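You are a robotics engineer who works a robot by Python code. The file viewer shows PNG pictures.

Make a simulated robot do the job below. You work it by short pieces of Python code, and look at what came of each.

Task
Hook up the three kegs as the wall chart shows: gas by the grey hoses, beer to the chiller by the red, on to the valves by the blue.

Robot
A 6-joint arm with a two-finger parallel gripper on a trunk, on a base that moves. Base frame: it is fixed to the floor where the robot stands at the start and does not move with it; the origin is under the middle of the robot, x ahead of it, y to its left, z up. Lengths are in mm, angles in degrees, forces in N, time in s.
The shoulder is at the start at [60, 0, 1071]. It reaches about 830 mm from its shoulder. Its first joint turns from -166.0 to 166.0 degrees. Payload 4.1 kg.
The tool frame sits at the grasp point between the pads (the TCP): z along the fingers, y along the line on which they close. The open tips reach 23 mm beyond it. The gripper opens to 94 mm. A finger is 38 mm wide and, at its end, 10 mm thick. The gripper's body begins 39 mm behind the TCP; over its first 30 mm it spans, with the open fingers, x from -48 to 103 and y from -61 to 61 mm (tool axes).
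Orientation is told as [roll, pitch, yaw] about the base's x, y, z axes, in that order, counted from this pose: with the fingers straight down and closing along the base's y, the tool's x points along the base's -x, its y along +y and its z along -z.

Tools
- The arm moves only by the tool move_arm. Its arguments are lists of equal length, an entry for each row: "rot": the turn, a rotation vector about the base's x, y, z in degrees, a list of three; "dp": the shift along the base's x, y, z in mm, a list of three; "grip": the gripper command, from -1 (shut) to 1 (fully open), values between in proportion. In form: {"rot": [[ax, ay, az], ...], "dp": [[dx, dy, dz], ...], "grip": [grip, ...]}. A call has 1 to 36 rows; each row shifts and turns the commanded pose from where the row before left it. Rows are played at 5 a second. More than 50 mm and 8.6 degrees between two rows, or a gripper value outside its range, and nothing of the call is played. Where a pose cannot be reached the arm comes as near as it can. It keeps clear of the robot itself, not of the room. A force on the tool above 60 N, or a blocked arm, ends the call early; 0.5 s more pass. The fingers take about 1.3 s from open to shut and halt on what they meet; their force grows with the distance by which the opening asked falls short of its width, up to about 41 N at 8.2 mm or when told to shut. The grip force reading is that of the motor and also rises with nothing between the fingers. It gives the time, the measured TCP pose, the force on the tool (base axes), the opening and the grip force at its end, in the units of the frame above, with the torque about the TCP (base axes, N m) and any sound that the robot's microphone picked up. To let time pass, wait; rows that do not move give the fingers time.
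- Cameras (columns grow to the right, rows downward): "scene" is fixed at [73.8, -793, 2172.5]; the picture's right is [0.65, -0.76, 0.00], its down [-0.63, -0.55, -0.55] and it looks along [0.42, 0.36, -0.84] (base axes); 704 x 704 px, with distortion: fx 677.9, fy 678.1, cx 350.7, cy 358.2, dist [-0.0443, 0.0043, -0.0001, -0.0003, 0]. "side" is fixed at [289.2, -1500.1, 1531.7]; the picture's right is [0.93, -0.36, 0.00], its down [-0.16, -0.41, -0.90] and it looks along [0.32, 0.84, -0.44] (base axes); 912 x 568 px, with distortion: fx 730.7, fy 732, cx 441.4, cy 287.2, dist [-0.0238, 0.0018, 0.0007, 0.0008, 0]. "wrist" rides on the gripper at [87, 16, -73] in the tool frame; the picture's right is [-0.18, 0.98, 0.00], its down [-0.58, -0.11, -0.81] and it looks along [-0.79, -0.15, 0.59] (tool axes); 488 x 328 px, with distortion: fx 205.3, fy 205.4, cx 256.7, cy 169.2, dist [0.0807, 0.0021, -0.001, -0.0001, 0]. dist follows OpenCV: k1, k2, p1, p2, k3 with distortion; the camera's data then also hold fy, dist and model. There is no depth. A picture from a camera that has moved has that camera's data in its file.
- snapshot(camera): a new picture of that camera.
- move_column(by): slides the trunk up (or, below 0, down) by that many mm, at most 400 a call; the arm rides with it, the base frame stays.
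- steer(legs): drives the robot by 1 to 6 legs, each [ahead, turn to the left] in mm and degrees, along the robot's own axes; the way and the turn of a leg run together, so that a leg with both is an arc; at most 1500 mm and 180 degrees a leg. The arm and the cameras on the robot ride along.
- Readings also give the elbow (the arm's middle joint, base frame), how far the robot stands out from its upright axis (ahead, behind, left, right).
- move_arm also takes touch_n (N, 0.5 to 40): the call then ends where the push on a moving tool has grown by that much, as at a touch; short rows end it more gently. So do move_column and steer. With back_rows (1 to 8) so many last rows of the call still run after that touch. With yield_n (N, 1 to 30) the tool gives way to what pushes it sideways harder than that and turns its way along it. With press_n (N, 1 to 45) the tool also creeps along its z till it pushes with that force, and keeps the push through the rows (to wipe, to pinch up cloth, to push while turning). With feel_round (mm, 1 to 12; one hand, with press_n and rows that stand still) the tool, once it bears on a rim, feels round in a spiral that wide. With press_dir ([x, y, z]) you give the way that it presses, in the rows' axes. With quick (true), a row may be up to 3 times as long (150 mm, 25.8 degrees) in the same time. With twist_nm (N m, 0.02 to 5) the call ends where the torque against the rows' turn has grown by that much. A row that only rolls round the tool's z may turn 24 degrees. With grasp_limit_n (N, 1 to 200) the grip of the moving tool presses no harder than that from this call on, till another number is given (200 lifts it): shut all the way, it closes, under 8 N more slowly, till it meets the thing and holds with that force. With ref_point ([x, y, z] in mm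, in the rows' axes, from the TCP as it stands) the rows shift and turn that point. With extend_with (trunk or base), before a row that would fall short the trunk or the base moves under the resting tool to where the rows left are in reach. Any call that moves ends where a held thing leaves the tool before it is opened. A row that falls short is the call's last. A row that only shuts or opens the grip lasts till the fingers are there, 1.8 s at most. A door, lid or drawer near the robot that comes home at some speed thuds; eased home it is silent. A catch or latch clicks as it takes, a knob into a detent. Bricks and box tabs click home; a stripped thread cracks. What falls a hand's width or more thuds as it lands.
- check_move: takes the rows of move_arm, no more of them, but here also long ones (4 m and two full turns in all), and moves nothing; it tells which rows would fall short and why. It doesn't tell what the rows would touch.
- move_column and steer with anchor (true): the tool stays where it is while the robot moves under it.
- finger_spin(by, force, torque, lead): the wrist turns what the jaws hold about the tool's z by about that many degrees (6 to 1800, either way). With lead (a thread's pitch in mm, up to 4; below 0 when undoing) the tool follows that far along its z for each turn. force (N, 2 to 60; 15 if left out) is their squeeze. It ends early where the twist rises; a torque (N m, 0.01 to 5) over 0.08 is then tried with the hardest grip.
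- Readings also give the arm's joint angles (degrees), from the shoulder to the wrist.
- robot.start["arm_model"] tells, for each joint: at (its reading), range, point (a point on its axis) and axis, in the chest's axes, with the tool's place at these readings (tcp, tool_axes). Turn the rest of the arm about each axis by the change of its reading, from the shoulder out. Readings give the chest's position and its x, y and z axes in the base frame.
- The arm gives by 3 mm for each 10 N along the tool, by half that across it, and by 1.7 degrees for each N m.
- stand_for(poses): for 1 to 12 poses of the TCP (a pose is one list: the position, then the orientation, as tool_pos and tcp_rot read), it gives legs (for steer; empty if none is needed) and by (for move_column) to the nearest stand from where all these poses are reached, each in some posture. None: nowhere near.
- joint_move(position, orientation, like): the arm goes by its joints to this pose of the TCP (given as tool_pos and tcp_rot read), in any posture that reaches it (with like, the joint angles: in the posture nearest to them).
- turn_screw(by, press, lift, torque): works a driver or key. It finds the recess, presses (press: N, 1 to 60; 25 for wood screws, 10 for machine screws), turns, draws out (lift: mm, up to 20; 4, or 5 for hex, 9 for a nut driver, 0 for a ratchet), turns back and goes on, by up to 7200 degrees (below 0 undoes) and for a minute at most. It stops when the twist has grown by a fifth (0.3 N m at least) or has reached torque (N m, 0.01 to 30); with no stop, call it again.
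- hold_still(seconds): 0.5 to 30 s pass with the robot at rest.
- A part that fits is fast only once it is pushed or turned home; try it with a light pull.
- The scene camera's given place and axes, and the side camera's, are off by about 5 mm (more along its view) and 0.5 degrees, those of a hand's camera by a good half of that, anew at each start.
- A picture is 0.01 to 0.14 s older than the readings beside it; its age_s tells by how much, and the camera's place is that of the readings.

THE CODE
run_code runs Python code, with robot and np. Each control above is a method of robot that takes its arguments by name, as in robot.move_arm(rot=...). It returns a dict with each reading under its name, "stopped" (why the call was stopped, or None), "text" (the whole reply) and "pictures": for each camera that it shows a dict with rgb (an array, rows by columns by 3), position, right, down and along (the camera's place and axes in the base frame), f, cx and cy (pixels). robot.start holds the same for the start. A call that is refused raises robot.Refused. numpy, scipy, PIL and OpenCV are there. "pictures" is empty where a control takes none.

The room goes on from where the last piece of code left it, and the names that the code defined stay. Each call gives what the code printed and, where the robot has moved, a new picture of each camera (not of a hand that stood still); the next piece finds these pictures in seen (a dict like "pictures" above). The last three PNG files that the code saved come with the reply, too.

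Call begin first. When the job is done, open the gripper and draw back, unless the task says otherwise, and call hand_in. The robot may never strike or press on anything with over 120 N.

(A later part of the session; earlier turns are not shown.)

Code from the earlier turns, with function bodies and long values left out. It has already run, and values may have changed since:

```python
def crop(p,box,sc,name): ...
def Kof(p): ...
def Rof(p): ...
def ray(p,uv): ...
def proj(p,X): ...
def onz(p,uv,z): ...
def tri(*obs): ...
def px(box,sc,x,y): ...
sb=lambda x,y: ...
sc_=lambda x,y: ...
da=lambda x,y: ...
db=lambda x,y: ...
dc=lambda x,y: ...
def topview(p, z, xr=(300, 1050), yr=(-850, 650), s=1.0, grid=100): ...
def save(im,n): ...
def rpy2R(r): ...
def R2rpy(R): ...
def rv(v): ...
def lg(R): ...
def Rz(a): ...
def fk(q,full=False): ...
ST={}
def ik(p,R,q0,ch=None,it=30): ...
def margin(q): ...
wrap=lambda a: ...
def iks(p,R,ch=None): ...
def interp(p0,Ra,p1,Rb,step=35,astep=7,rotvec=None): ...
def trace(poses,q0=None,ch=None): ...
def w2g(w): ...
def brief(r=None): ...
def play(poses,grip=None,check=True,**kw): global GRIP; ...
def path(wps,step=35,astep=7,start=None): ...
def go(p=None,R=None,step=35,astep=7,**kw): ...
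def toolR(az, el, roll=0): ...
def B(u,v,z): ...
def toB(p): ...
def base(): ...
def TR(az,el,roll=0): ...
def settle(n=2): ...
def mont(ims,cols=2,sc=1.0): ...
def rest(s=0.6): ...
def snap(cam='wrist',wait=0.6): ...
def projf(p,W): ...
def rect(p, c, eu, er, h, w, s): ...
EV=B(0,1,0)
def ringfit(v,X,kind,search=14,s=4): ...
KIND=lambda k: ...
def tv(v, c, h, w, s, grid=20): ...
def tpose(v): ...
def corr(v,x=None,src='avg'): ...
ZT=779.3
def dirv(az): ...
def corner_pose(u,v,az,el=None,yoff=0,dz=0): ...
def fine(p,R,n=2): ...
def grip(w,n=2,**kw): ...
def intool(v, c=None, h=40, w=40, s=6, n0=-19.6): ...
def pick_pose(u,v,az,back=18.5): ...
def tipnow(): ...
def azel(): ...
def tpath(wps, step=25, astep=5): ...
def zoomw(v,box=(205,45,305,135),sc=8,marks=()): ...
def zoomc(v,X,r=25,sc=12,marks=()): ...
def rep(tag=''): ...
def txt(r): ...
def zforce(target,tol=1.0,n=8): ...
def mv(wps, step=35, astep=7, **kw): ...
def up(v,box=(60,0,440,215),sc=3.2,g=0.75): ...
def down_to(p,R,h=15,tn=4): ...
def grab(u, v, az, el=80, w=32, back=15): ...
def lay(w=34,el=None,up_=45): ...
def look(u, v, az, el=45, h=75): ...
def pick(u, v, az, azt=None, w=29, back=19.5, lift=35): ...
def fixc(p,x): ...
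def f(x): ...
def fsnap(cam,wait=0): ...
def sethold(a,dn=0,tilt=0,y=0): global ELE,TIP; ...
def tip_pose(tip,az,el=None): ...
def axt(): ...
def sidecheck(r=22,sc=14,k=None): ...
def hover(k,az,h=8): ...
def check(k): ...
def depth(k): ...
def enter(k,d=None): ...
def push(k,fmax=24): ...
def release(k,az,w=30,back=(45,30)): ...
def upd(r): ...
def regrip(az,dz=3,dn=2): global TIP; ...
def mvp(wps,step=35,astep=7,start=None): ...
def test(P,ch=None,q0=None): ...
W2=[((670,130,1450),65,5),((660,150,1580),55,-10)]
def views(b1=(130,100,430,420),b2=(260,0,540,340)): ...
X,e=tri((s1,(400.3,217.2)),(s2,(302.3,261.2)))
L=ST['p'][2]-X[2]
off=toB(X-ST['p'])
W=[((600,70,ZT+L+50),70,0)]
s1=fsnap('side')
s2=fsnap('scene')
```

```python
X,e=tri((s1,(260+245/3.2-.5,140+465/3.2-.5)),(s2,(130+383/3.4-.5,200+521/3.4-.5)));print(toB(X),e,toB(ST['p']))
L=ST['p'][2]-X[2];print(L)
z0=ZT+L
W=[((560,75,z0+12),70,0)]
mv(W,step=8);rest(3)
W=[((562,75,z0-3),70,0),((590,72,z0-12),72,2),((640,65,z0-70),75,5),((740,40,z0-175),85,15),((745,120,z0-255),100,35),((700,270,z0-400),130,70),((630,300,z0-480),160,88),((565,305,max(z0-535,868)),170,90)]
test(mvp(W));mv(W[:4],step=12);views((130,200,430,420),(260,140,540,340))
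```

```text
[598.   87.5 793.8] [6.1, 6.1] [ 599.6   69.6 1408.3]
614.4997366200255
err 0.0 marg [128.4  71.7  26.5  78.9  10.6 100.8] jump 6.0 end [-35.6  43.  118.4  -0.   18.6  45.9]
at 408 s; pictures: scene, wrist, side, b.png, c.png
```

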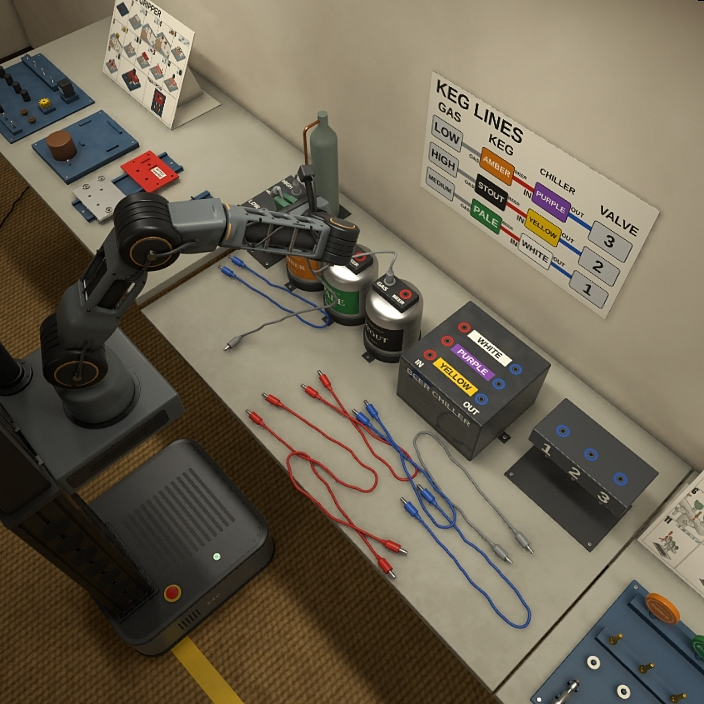

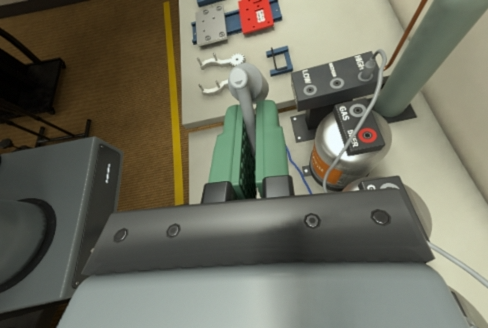

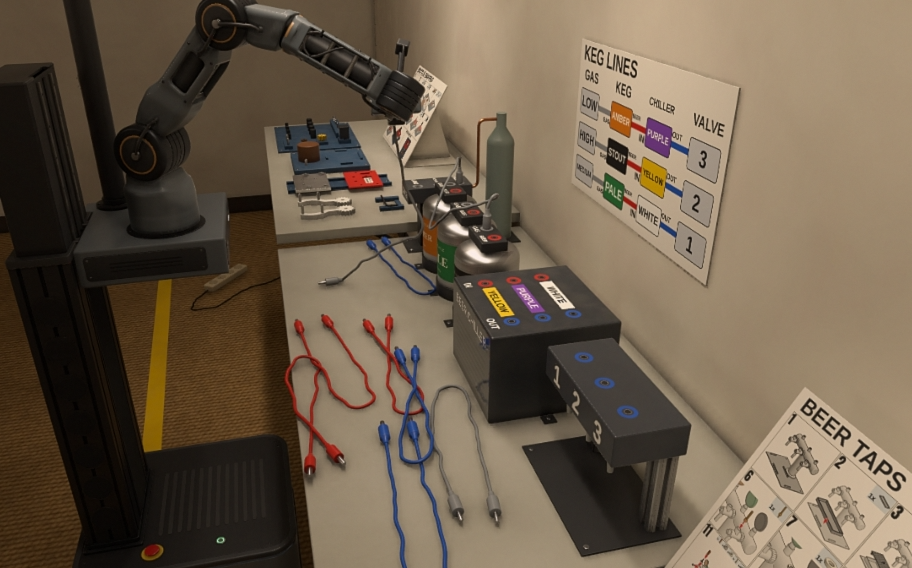

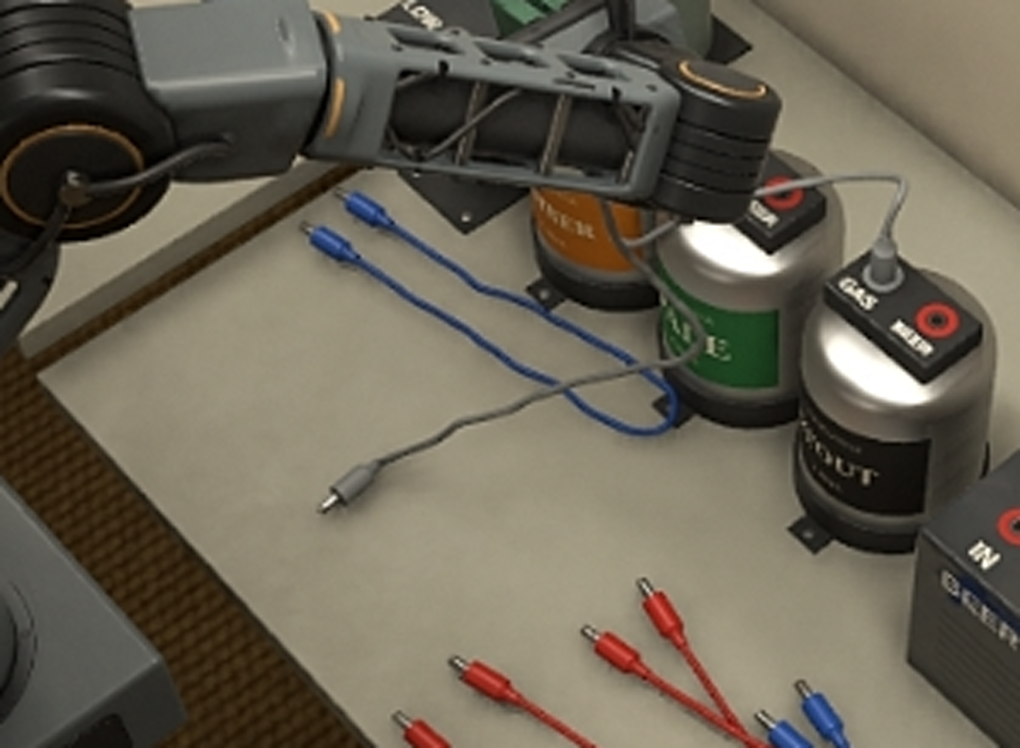

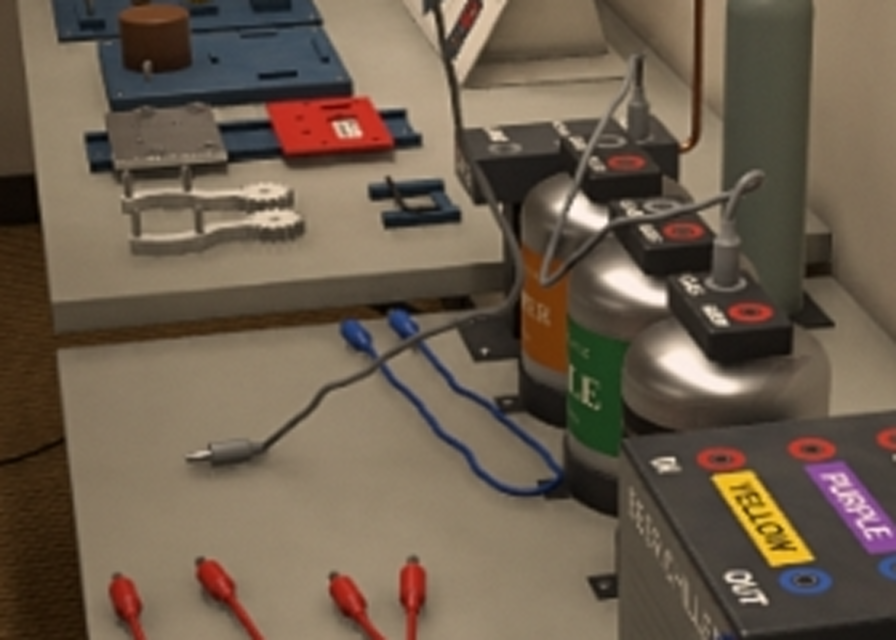

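```python
W=[((730,130,z0-270),105,35),((660,230,z0-430),140,70),((590,270,z0-505),160,90),((560,275,868),165,90)]
mv(W,step=12);views((130,200,430,420),(260,140,540,340))
```

```text
at 420 s; pictures: scene, wrist, side, b.png, c.png
```

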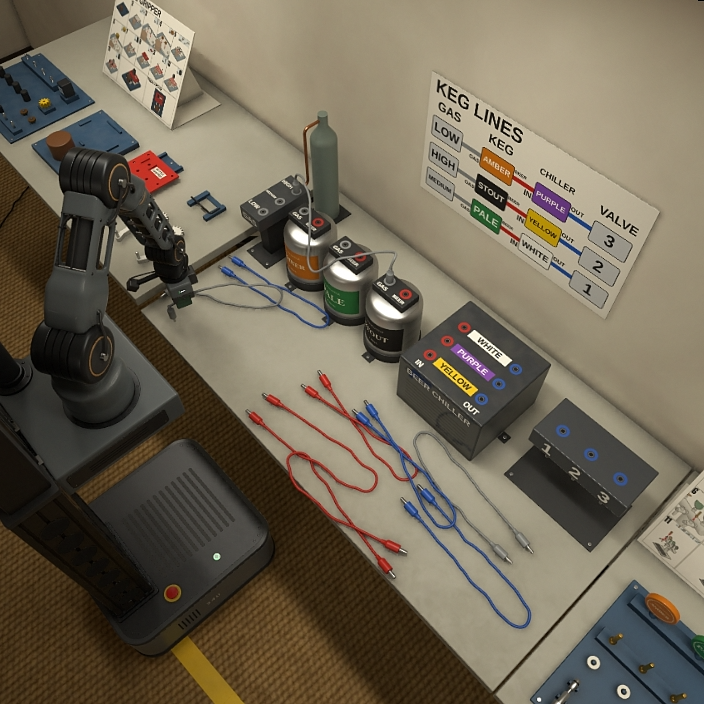

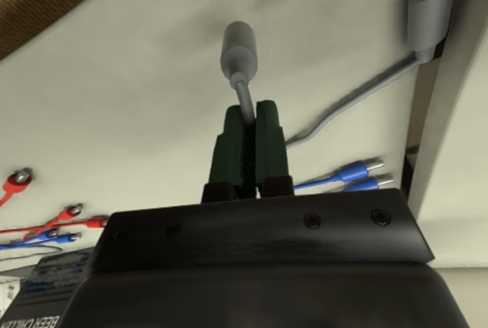

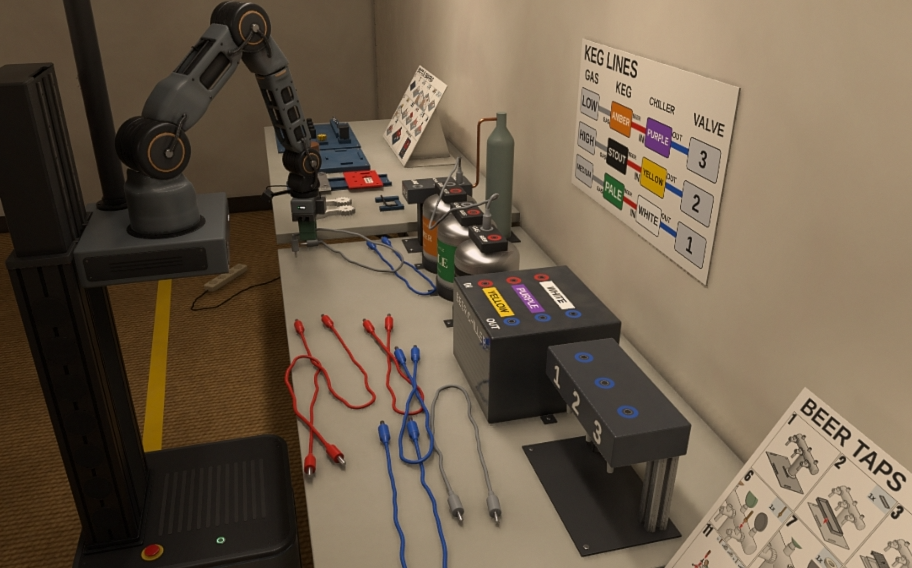

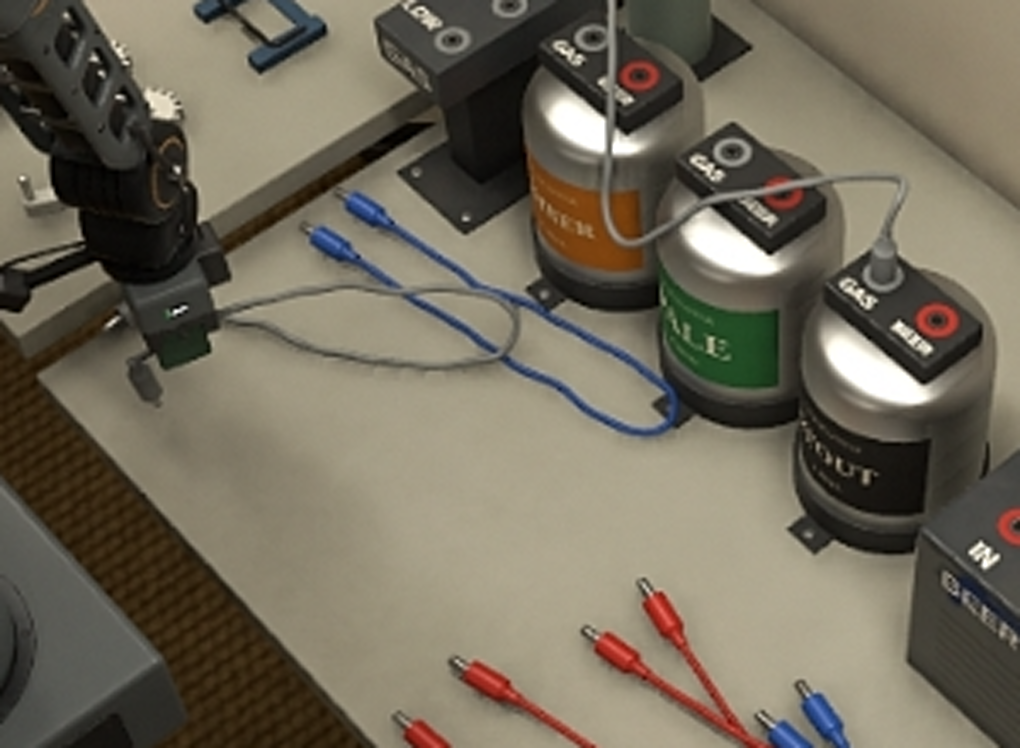

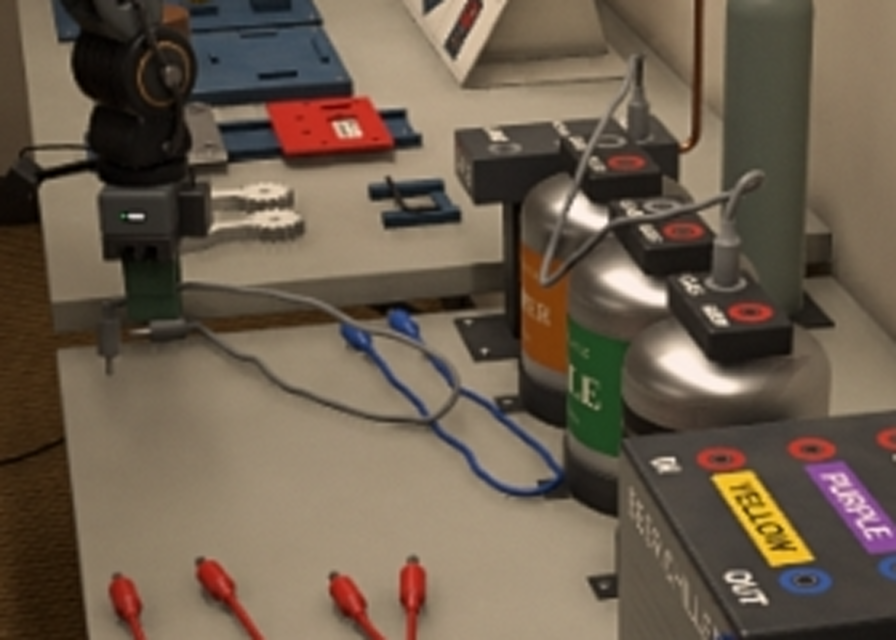

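```python
mv([((580,200,875),170,90),((580,120,870),175,90)],step=8);views((130,200,430,420),(260,140,540,340))
```

```text
at 431 s; pictures: scene, wrist, side, b.png, c.png
```

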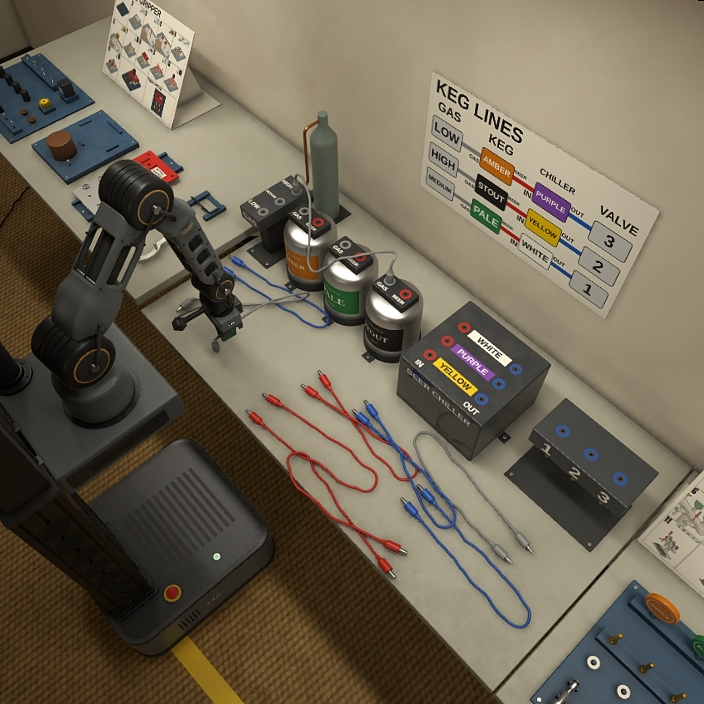

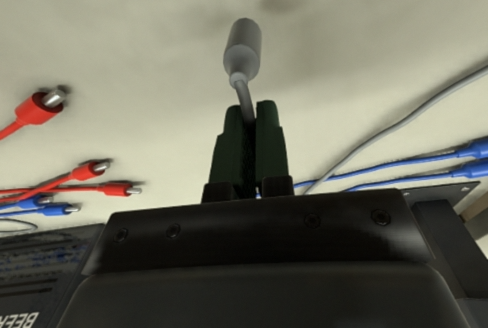

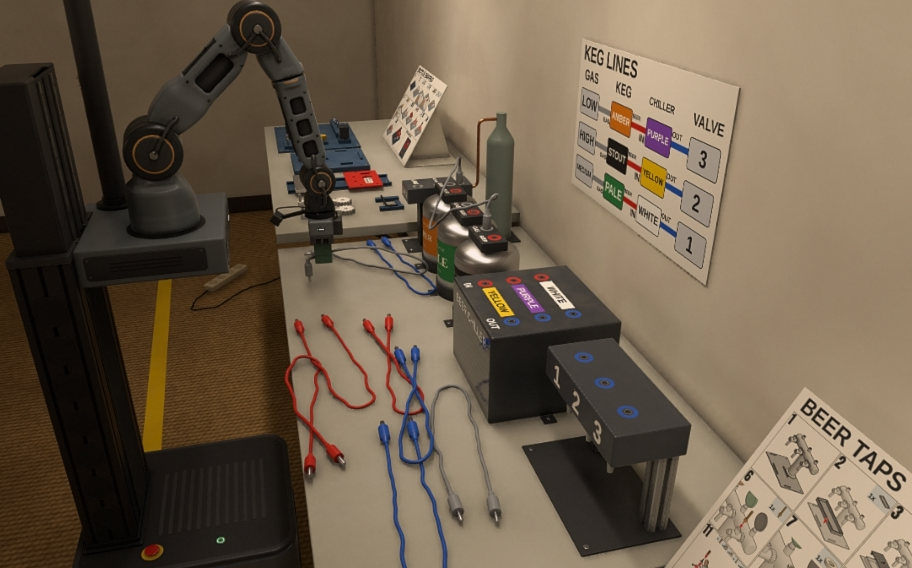

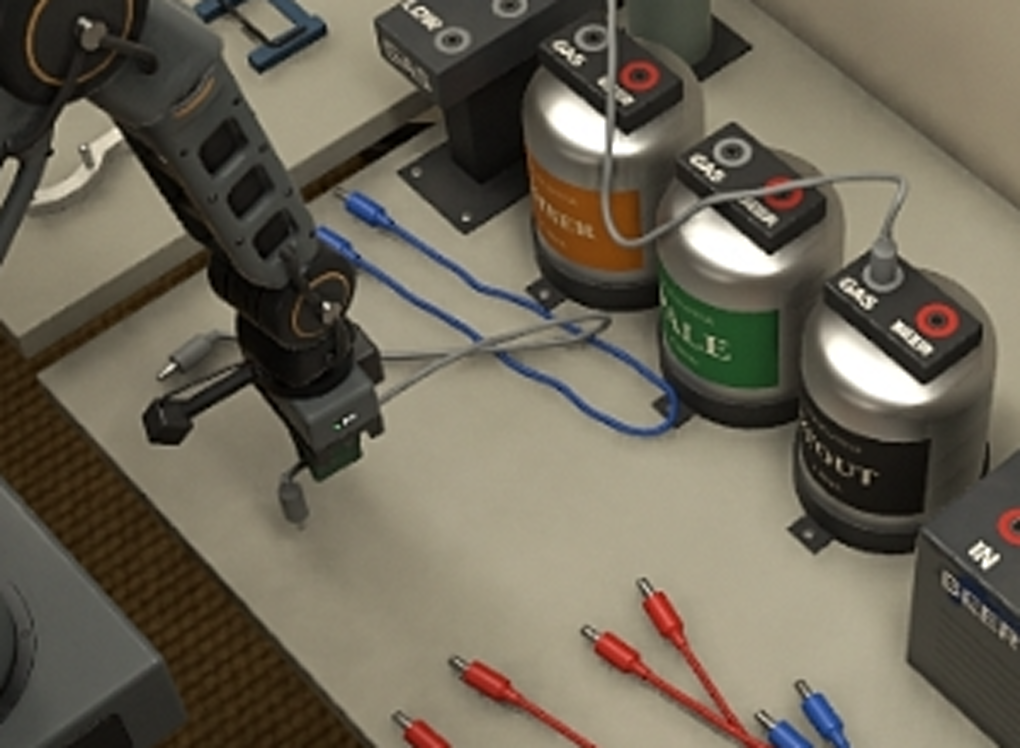

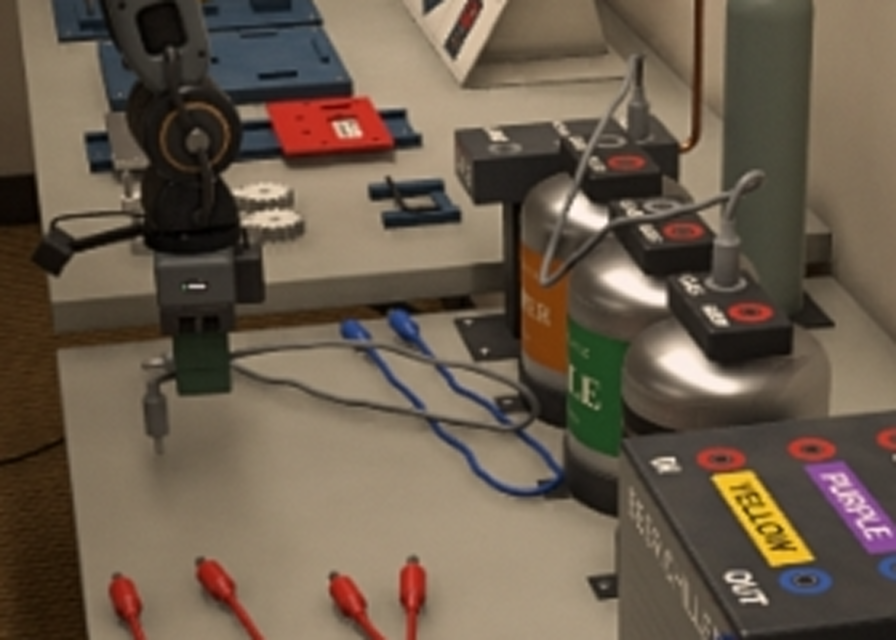

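```python
mv([((560,110,872),175,90),((560,110,856),175,90),((580,110,848),175,90),((600,110,830),175,90),((612,110,806),175,90)],step=5);rest();a=snap()
grip(30,3);go(ST['p']+[0,0,60],step=10);mv([((680,60,950),175,85)]);rest(1.5)
views((130,200,430,420),(260,140,540,340))
```

```text
at 445 s; pictures: scene, wrist, side, b.png, c.png
```

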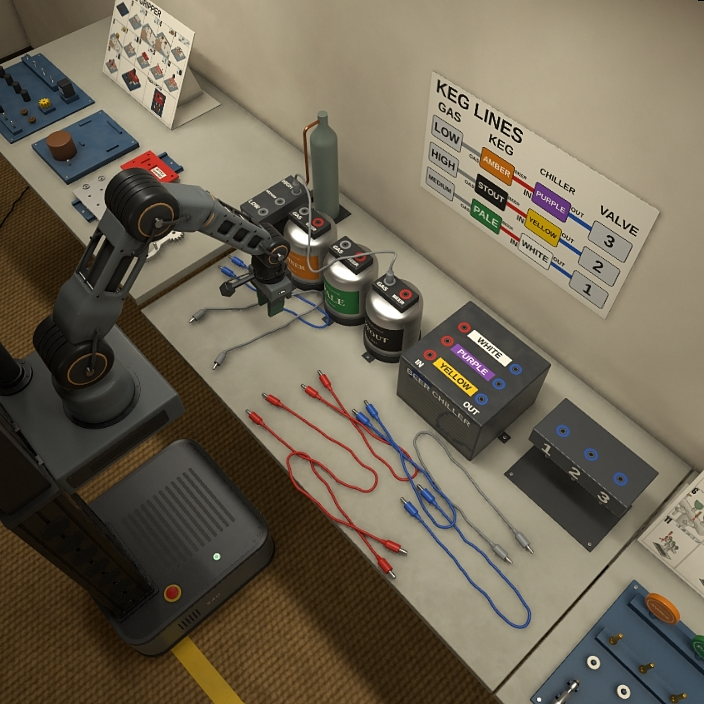

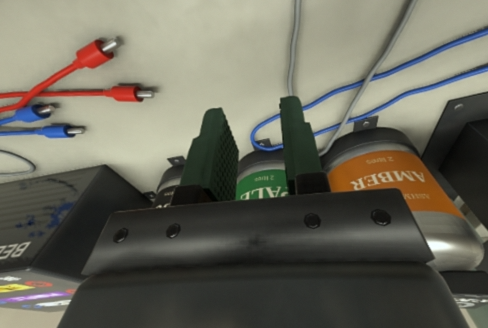

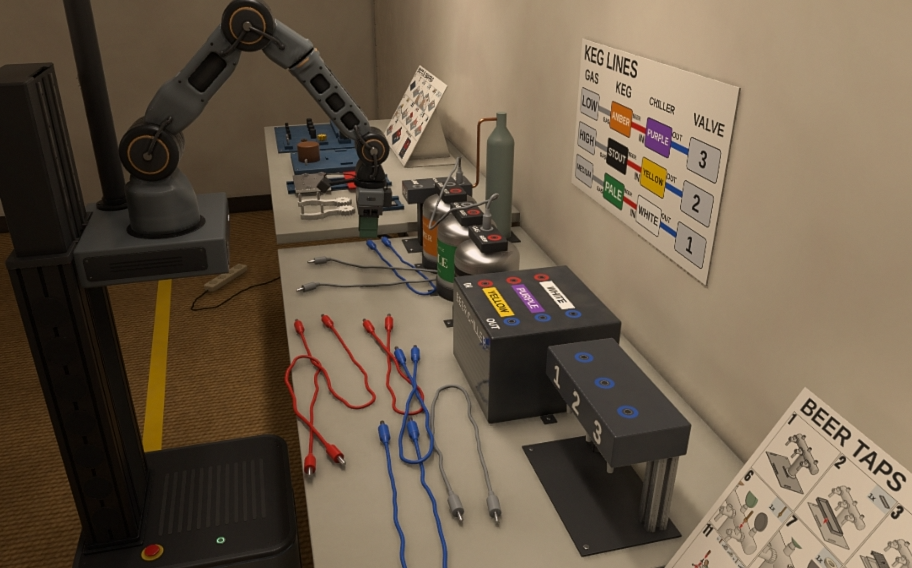

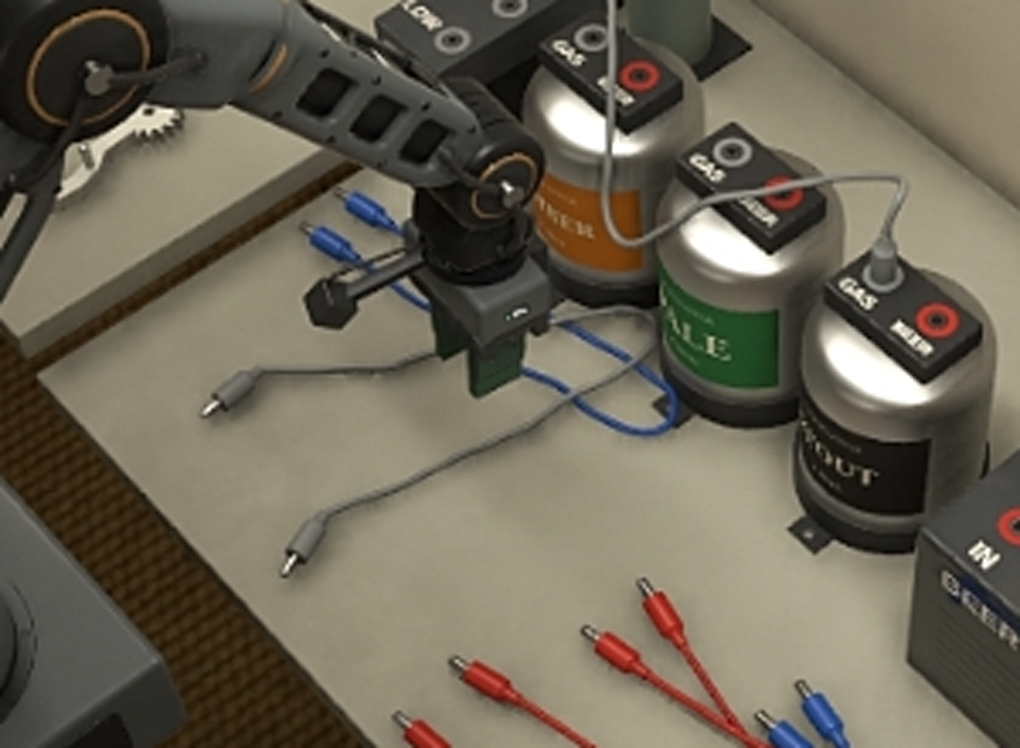

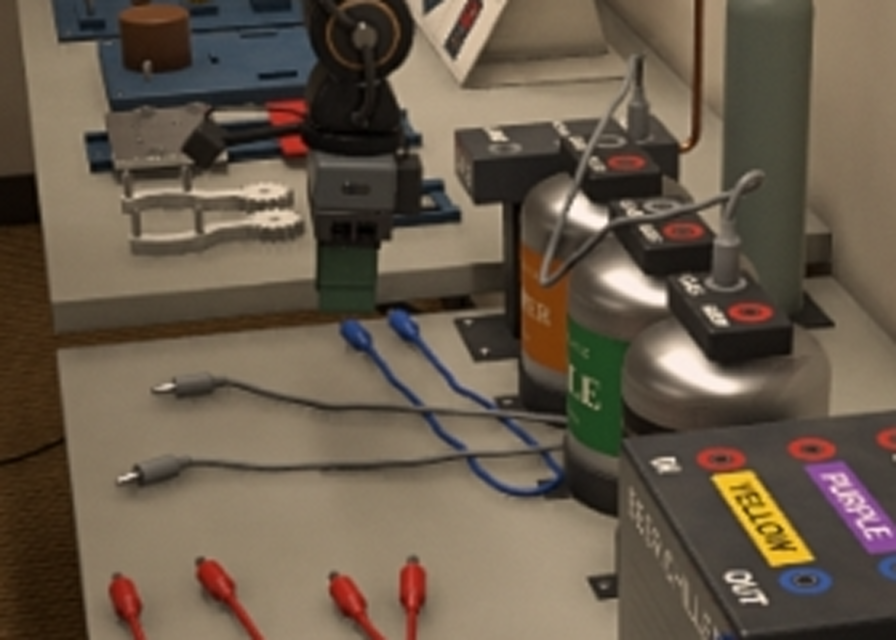

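```python
s1=fsnap('side');s2=fsnap('scene')
def cs(x,y,b=(130,200),k=3.4): return (b[0]+(x+.5)/k-.5,b[1]+(y+.5)/k-.5)
X,e=tri((s1,cs(547,283,(260,140),3.2)),(s2,cs(622,243)));print(toB(X),e)
APX=X
for roll in (90,-90):
    R=TR(0,25,roll);p=X-R[:,2]*70
    P=path([(B(660,90,1000),TR(180+(-roll)*0.7*0+ (70 if roll>0 else -70),90)),(p,R)]);print(roll);test(P)
    P=path([(B(660,90,1000),TR(180+ (-70 if roll>0 else 70),90)),(p,R)]);test(P)
```

```text
[827.3  84.7 916.4] [1.0, 1.0]
90
err 0.0 marg [161.1  73.   20.2 -15.5  61.2  81.6] jump 99.0 end [  -0.2   45.   123.8 -179.5   53.8   89.9]
err 0.0 marg [151.   73.   21.3 -15.5  61.2  71.4] jump 9.0 end [  -0.2   45.   123.8 -179.5   53.8   89.9]
-90
err 0.0 marg [160.9  73.   20.2 -16.5  61.2  81. ] jump 112.0 end [ -0.2  45.  123.8 180.5  53.8 -90.1]
err 0.0 marg [152.   73.   21.1 -16.5  61.2  70.7] jump 9.0 end [ -0.2  45.  123.8 180.5  53.8 -90.1]
at 445 s; pictures: none, as the robot has not moved
```

```python
go(B(700,90,1000),TR(110,90),grip=w2g(60));go(B(790,60,990),TR(90,90));va=corr(snap())
print(toB(ST['R'][:,1]),toB(ST['R'][:,0]))
go(B(815,85,985),TR(90,90));vb=corr(snap())
save(mont([tv(va,(840,90,920),70,70,5,10),tv(vb,(840,90,920),70,70,5,10)]),'a.png')
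```

```text
[ 1.  0. -0.] [-0.  1.  0.]
at 450 s; pictures: scene, wrist, side, a.png
```

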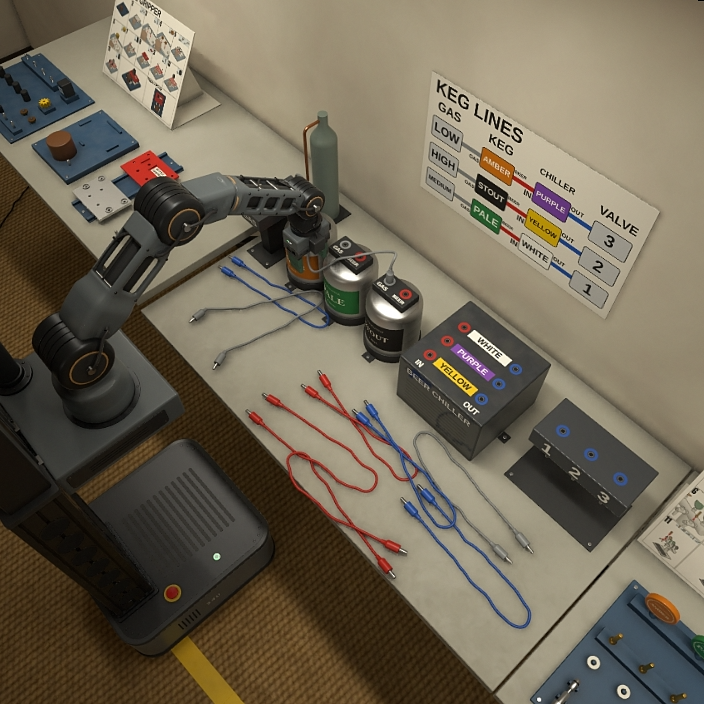

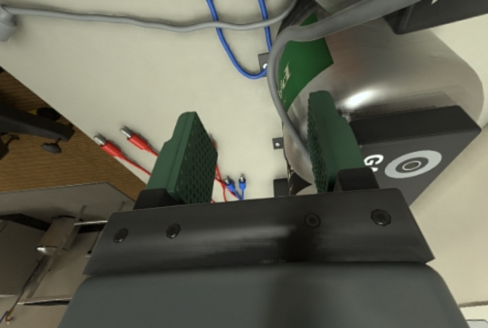

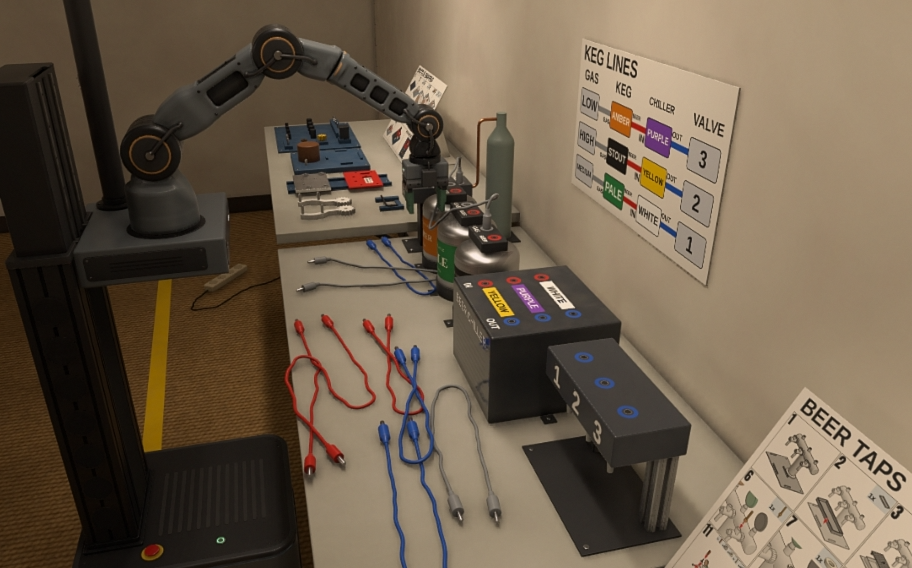

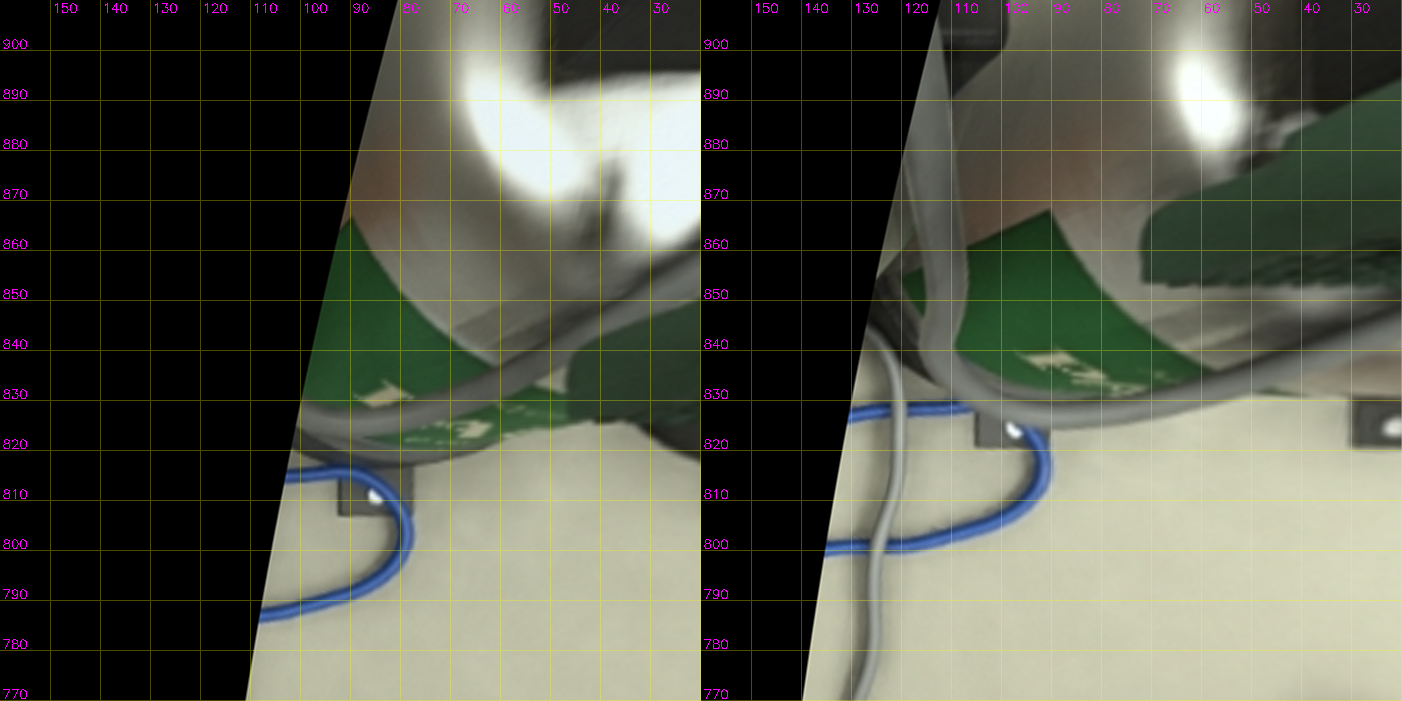

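```python
def lean(a): return rv(EV*(-a))@TR(90,90)
R=lean(20);print(toB(R[:,2]))
hp=B(825,94,918);p=hp-R[:,2]*14
go(p-R[:,2]*45,R,grip=w2g(16));fine(p-R[:,2]*40,R)
go(p,R,step=4,touch_n=3);brief();a=snap()
grip(0,4);brief()
go(ST['p']+B(-15,0,40),step=8,touch_n=5);b=snap();brief()
save(mont([a,b],2,1.5),'a.png')
```

```text
[ 0.3  0.  -0.9]
t 455.8 p [828.1  -8.2 931.1] rpy [20.0, 0.0, -96.6] F [ 0.8  0.3 -0.3] w 15.8 0.1 q [-1.  48.5 90.5 -0.6 21.1 91.5] stop: None
t 458.0 p [827.9  -8.3 931.1] rpy [20.0, -0.2, -96.8] F [ 0.2  1.  -0.3] w 4.0 41.0 q [-1.1 48.4 90.7 -1.3 20.7 92.1] stop: None
t 460.8 p [813.2  -6.7 972. ] rpy [20.0, -0.2, -96.8] F [0.9 0.3 0.6] w 4.0 40.6 q [-1.1 41.3 95.6 -1.2 23.  92. ] stop: None
at 461 s; pictures: scene, wrist, side, a.png
```

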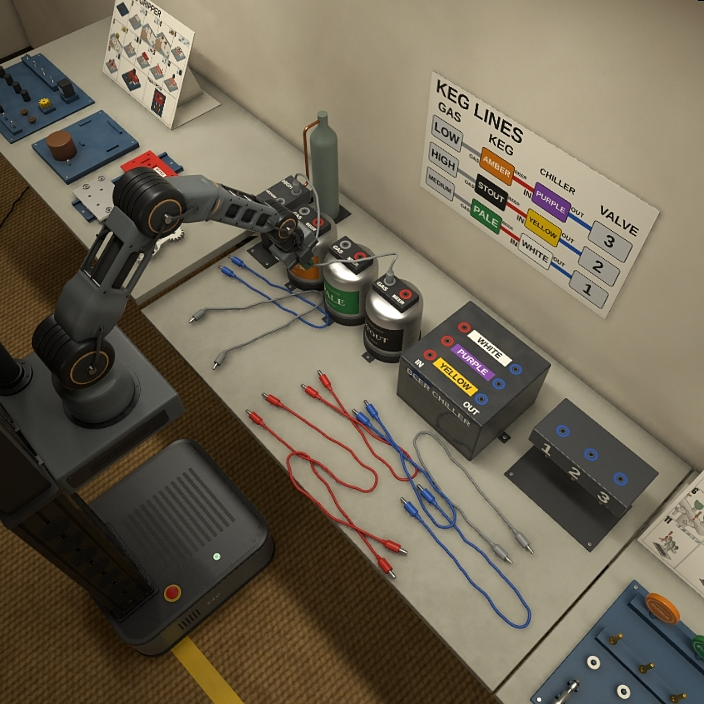

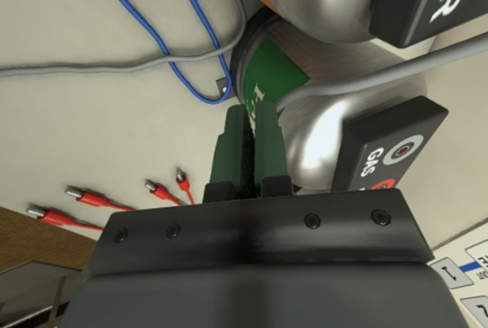

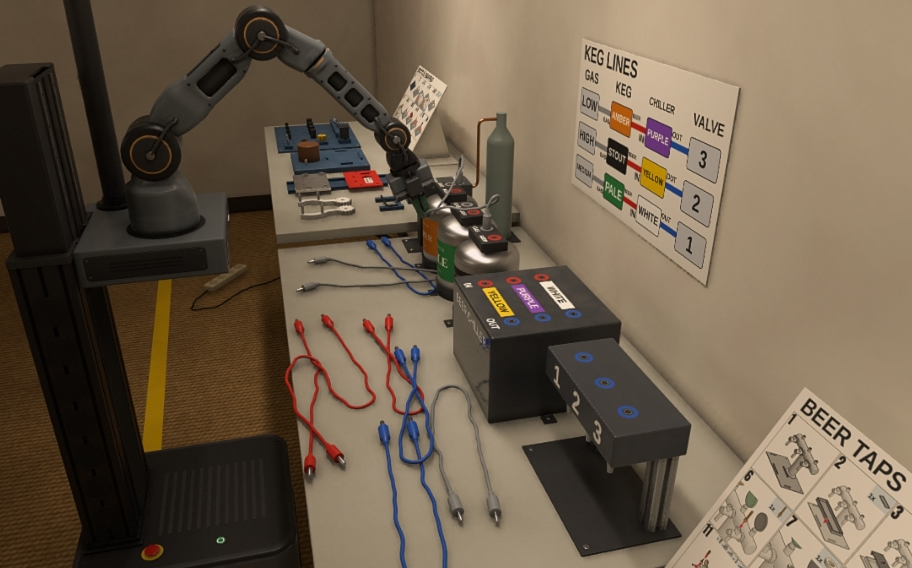

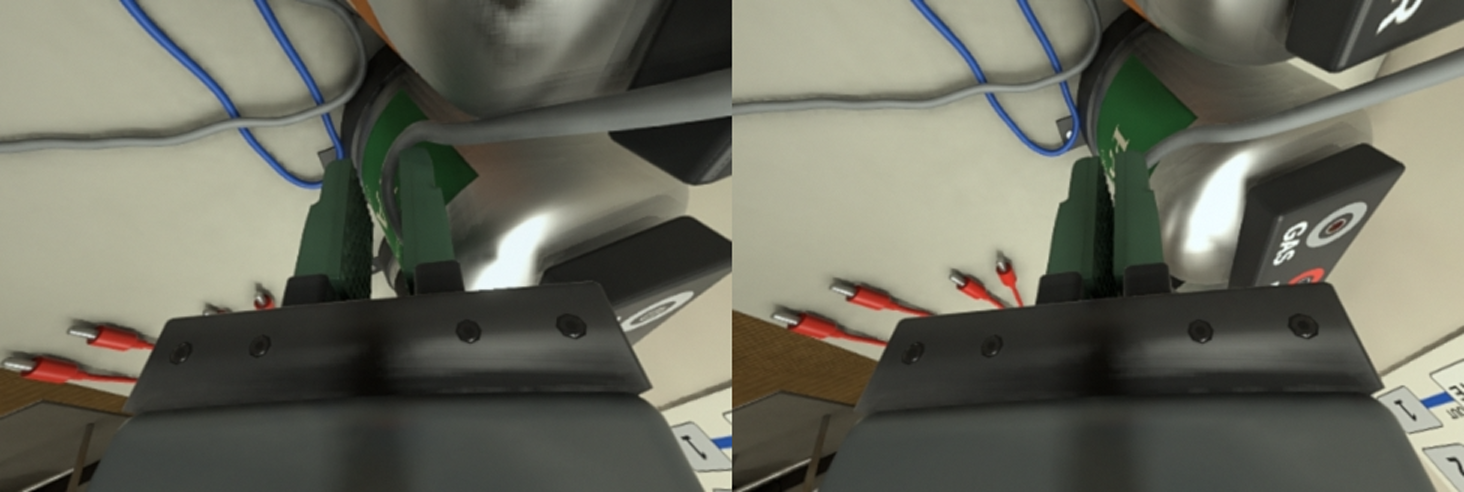

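```python
P=path([(B(815,95,1080),lean(20)),(B(880,95,1140),lean(25)),(B(970,100,1120),lean(42)),(B(1015,100,1050),lean(52)),(B(1020,100,1010),lean(52))],step=15,astep=4)
test(P);play(P,touch_n=4);brief();views((230,130,450,380),(350,90,560,300))
```

```text
err 0.0 marg [162.5  49.3  44.4 158.1  68.8  75.3] jump 4.0 end [-1.4 68.7 46.4 -5.9 13.  96.7]
t 477.8 p [1023.9  -25.8 1009.5] rpy [52.1, 0.1, -97.1] F [-0.5 -0.3  0.6] w 4.0 41.7 q [-1.4 68.5 46.9 -5.7 12.6 96.7] stop: None
at 478 s; pictures: scene, wrist, side, b.png, c.png
```

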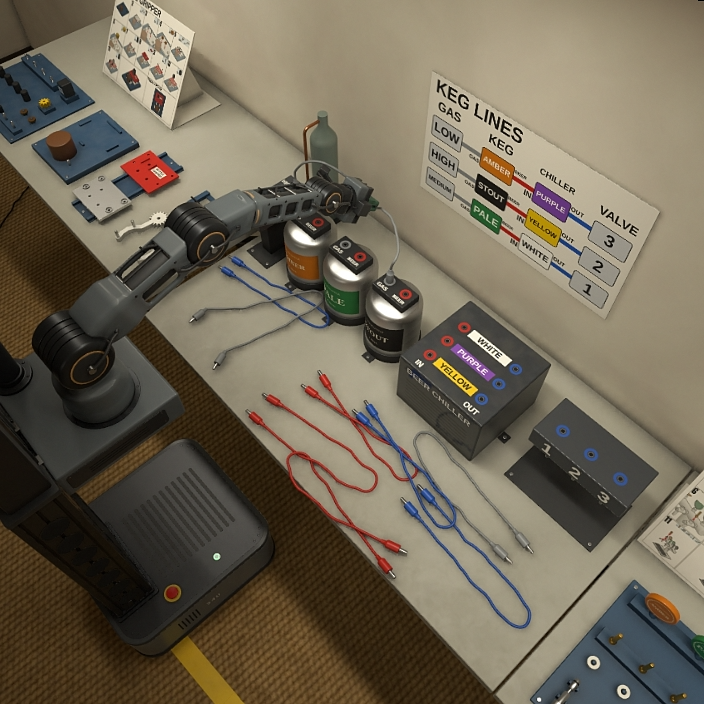

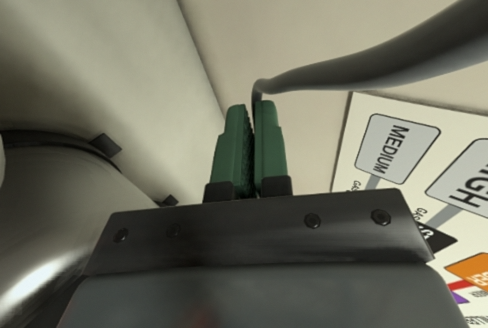

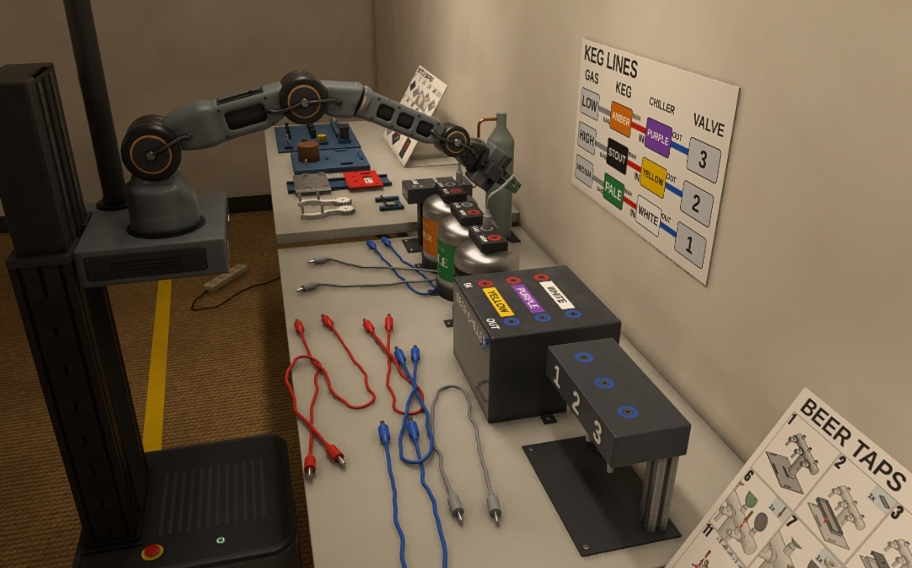

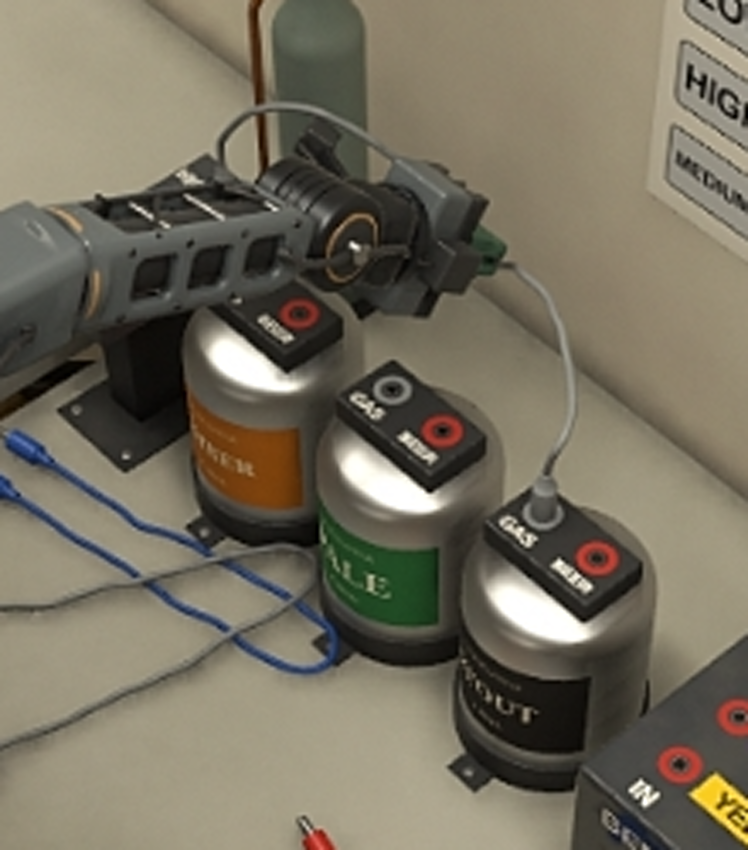

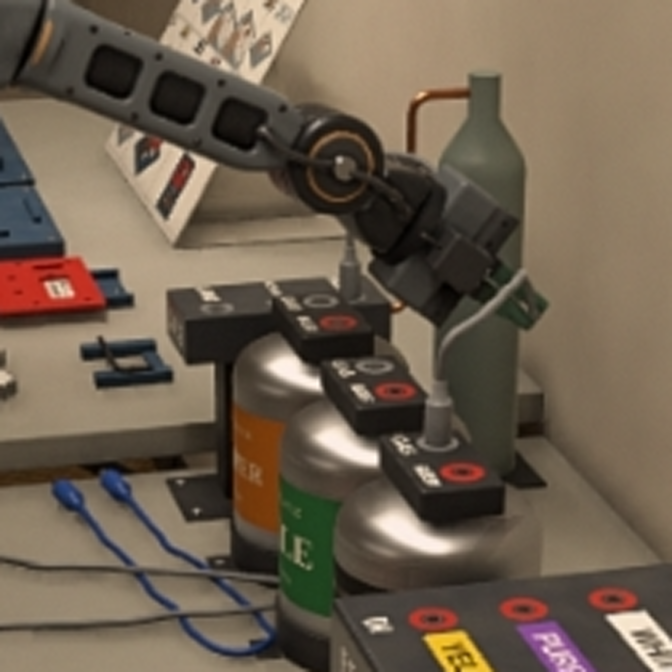

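```python
grip(45,5);a=snap();crop(snap('scene',0),(230,130,450,380),3.4,'a.png')
go(ST['p']+B(-55,-10,28),step=8,touch_n=4);brief();views((230,130,450,380),(350,90,560,300))
```

```text
t 484.3 p [ 966.7  -30.6 1037.9] rpy [52.1, 0.1, -97.1] F [0.7 0.6 0. ] w 44.4 0.0 q [-0.5 52.8 72.1 -9.3  3.  99.8] stop: None
at 485 s; pictures: scene, wrist, side, a.png, b.png, c.png
```

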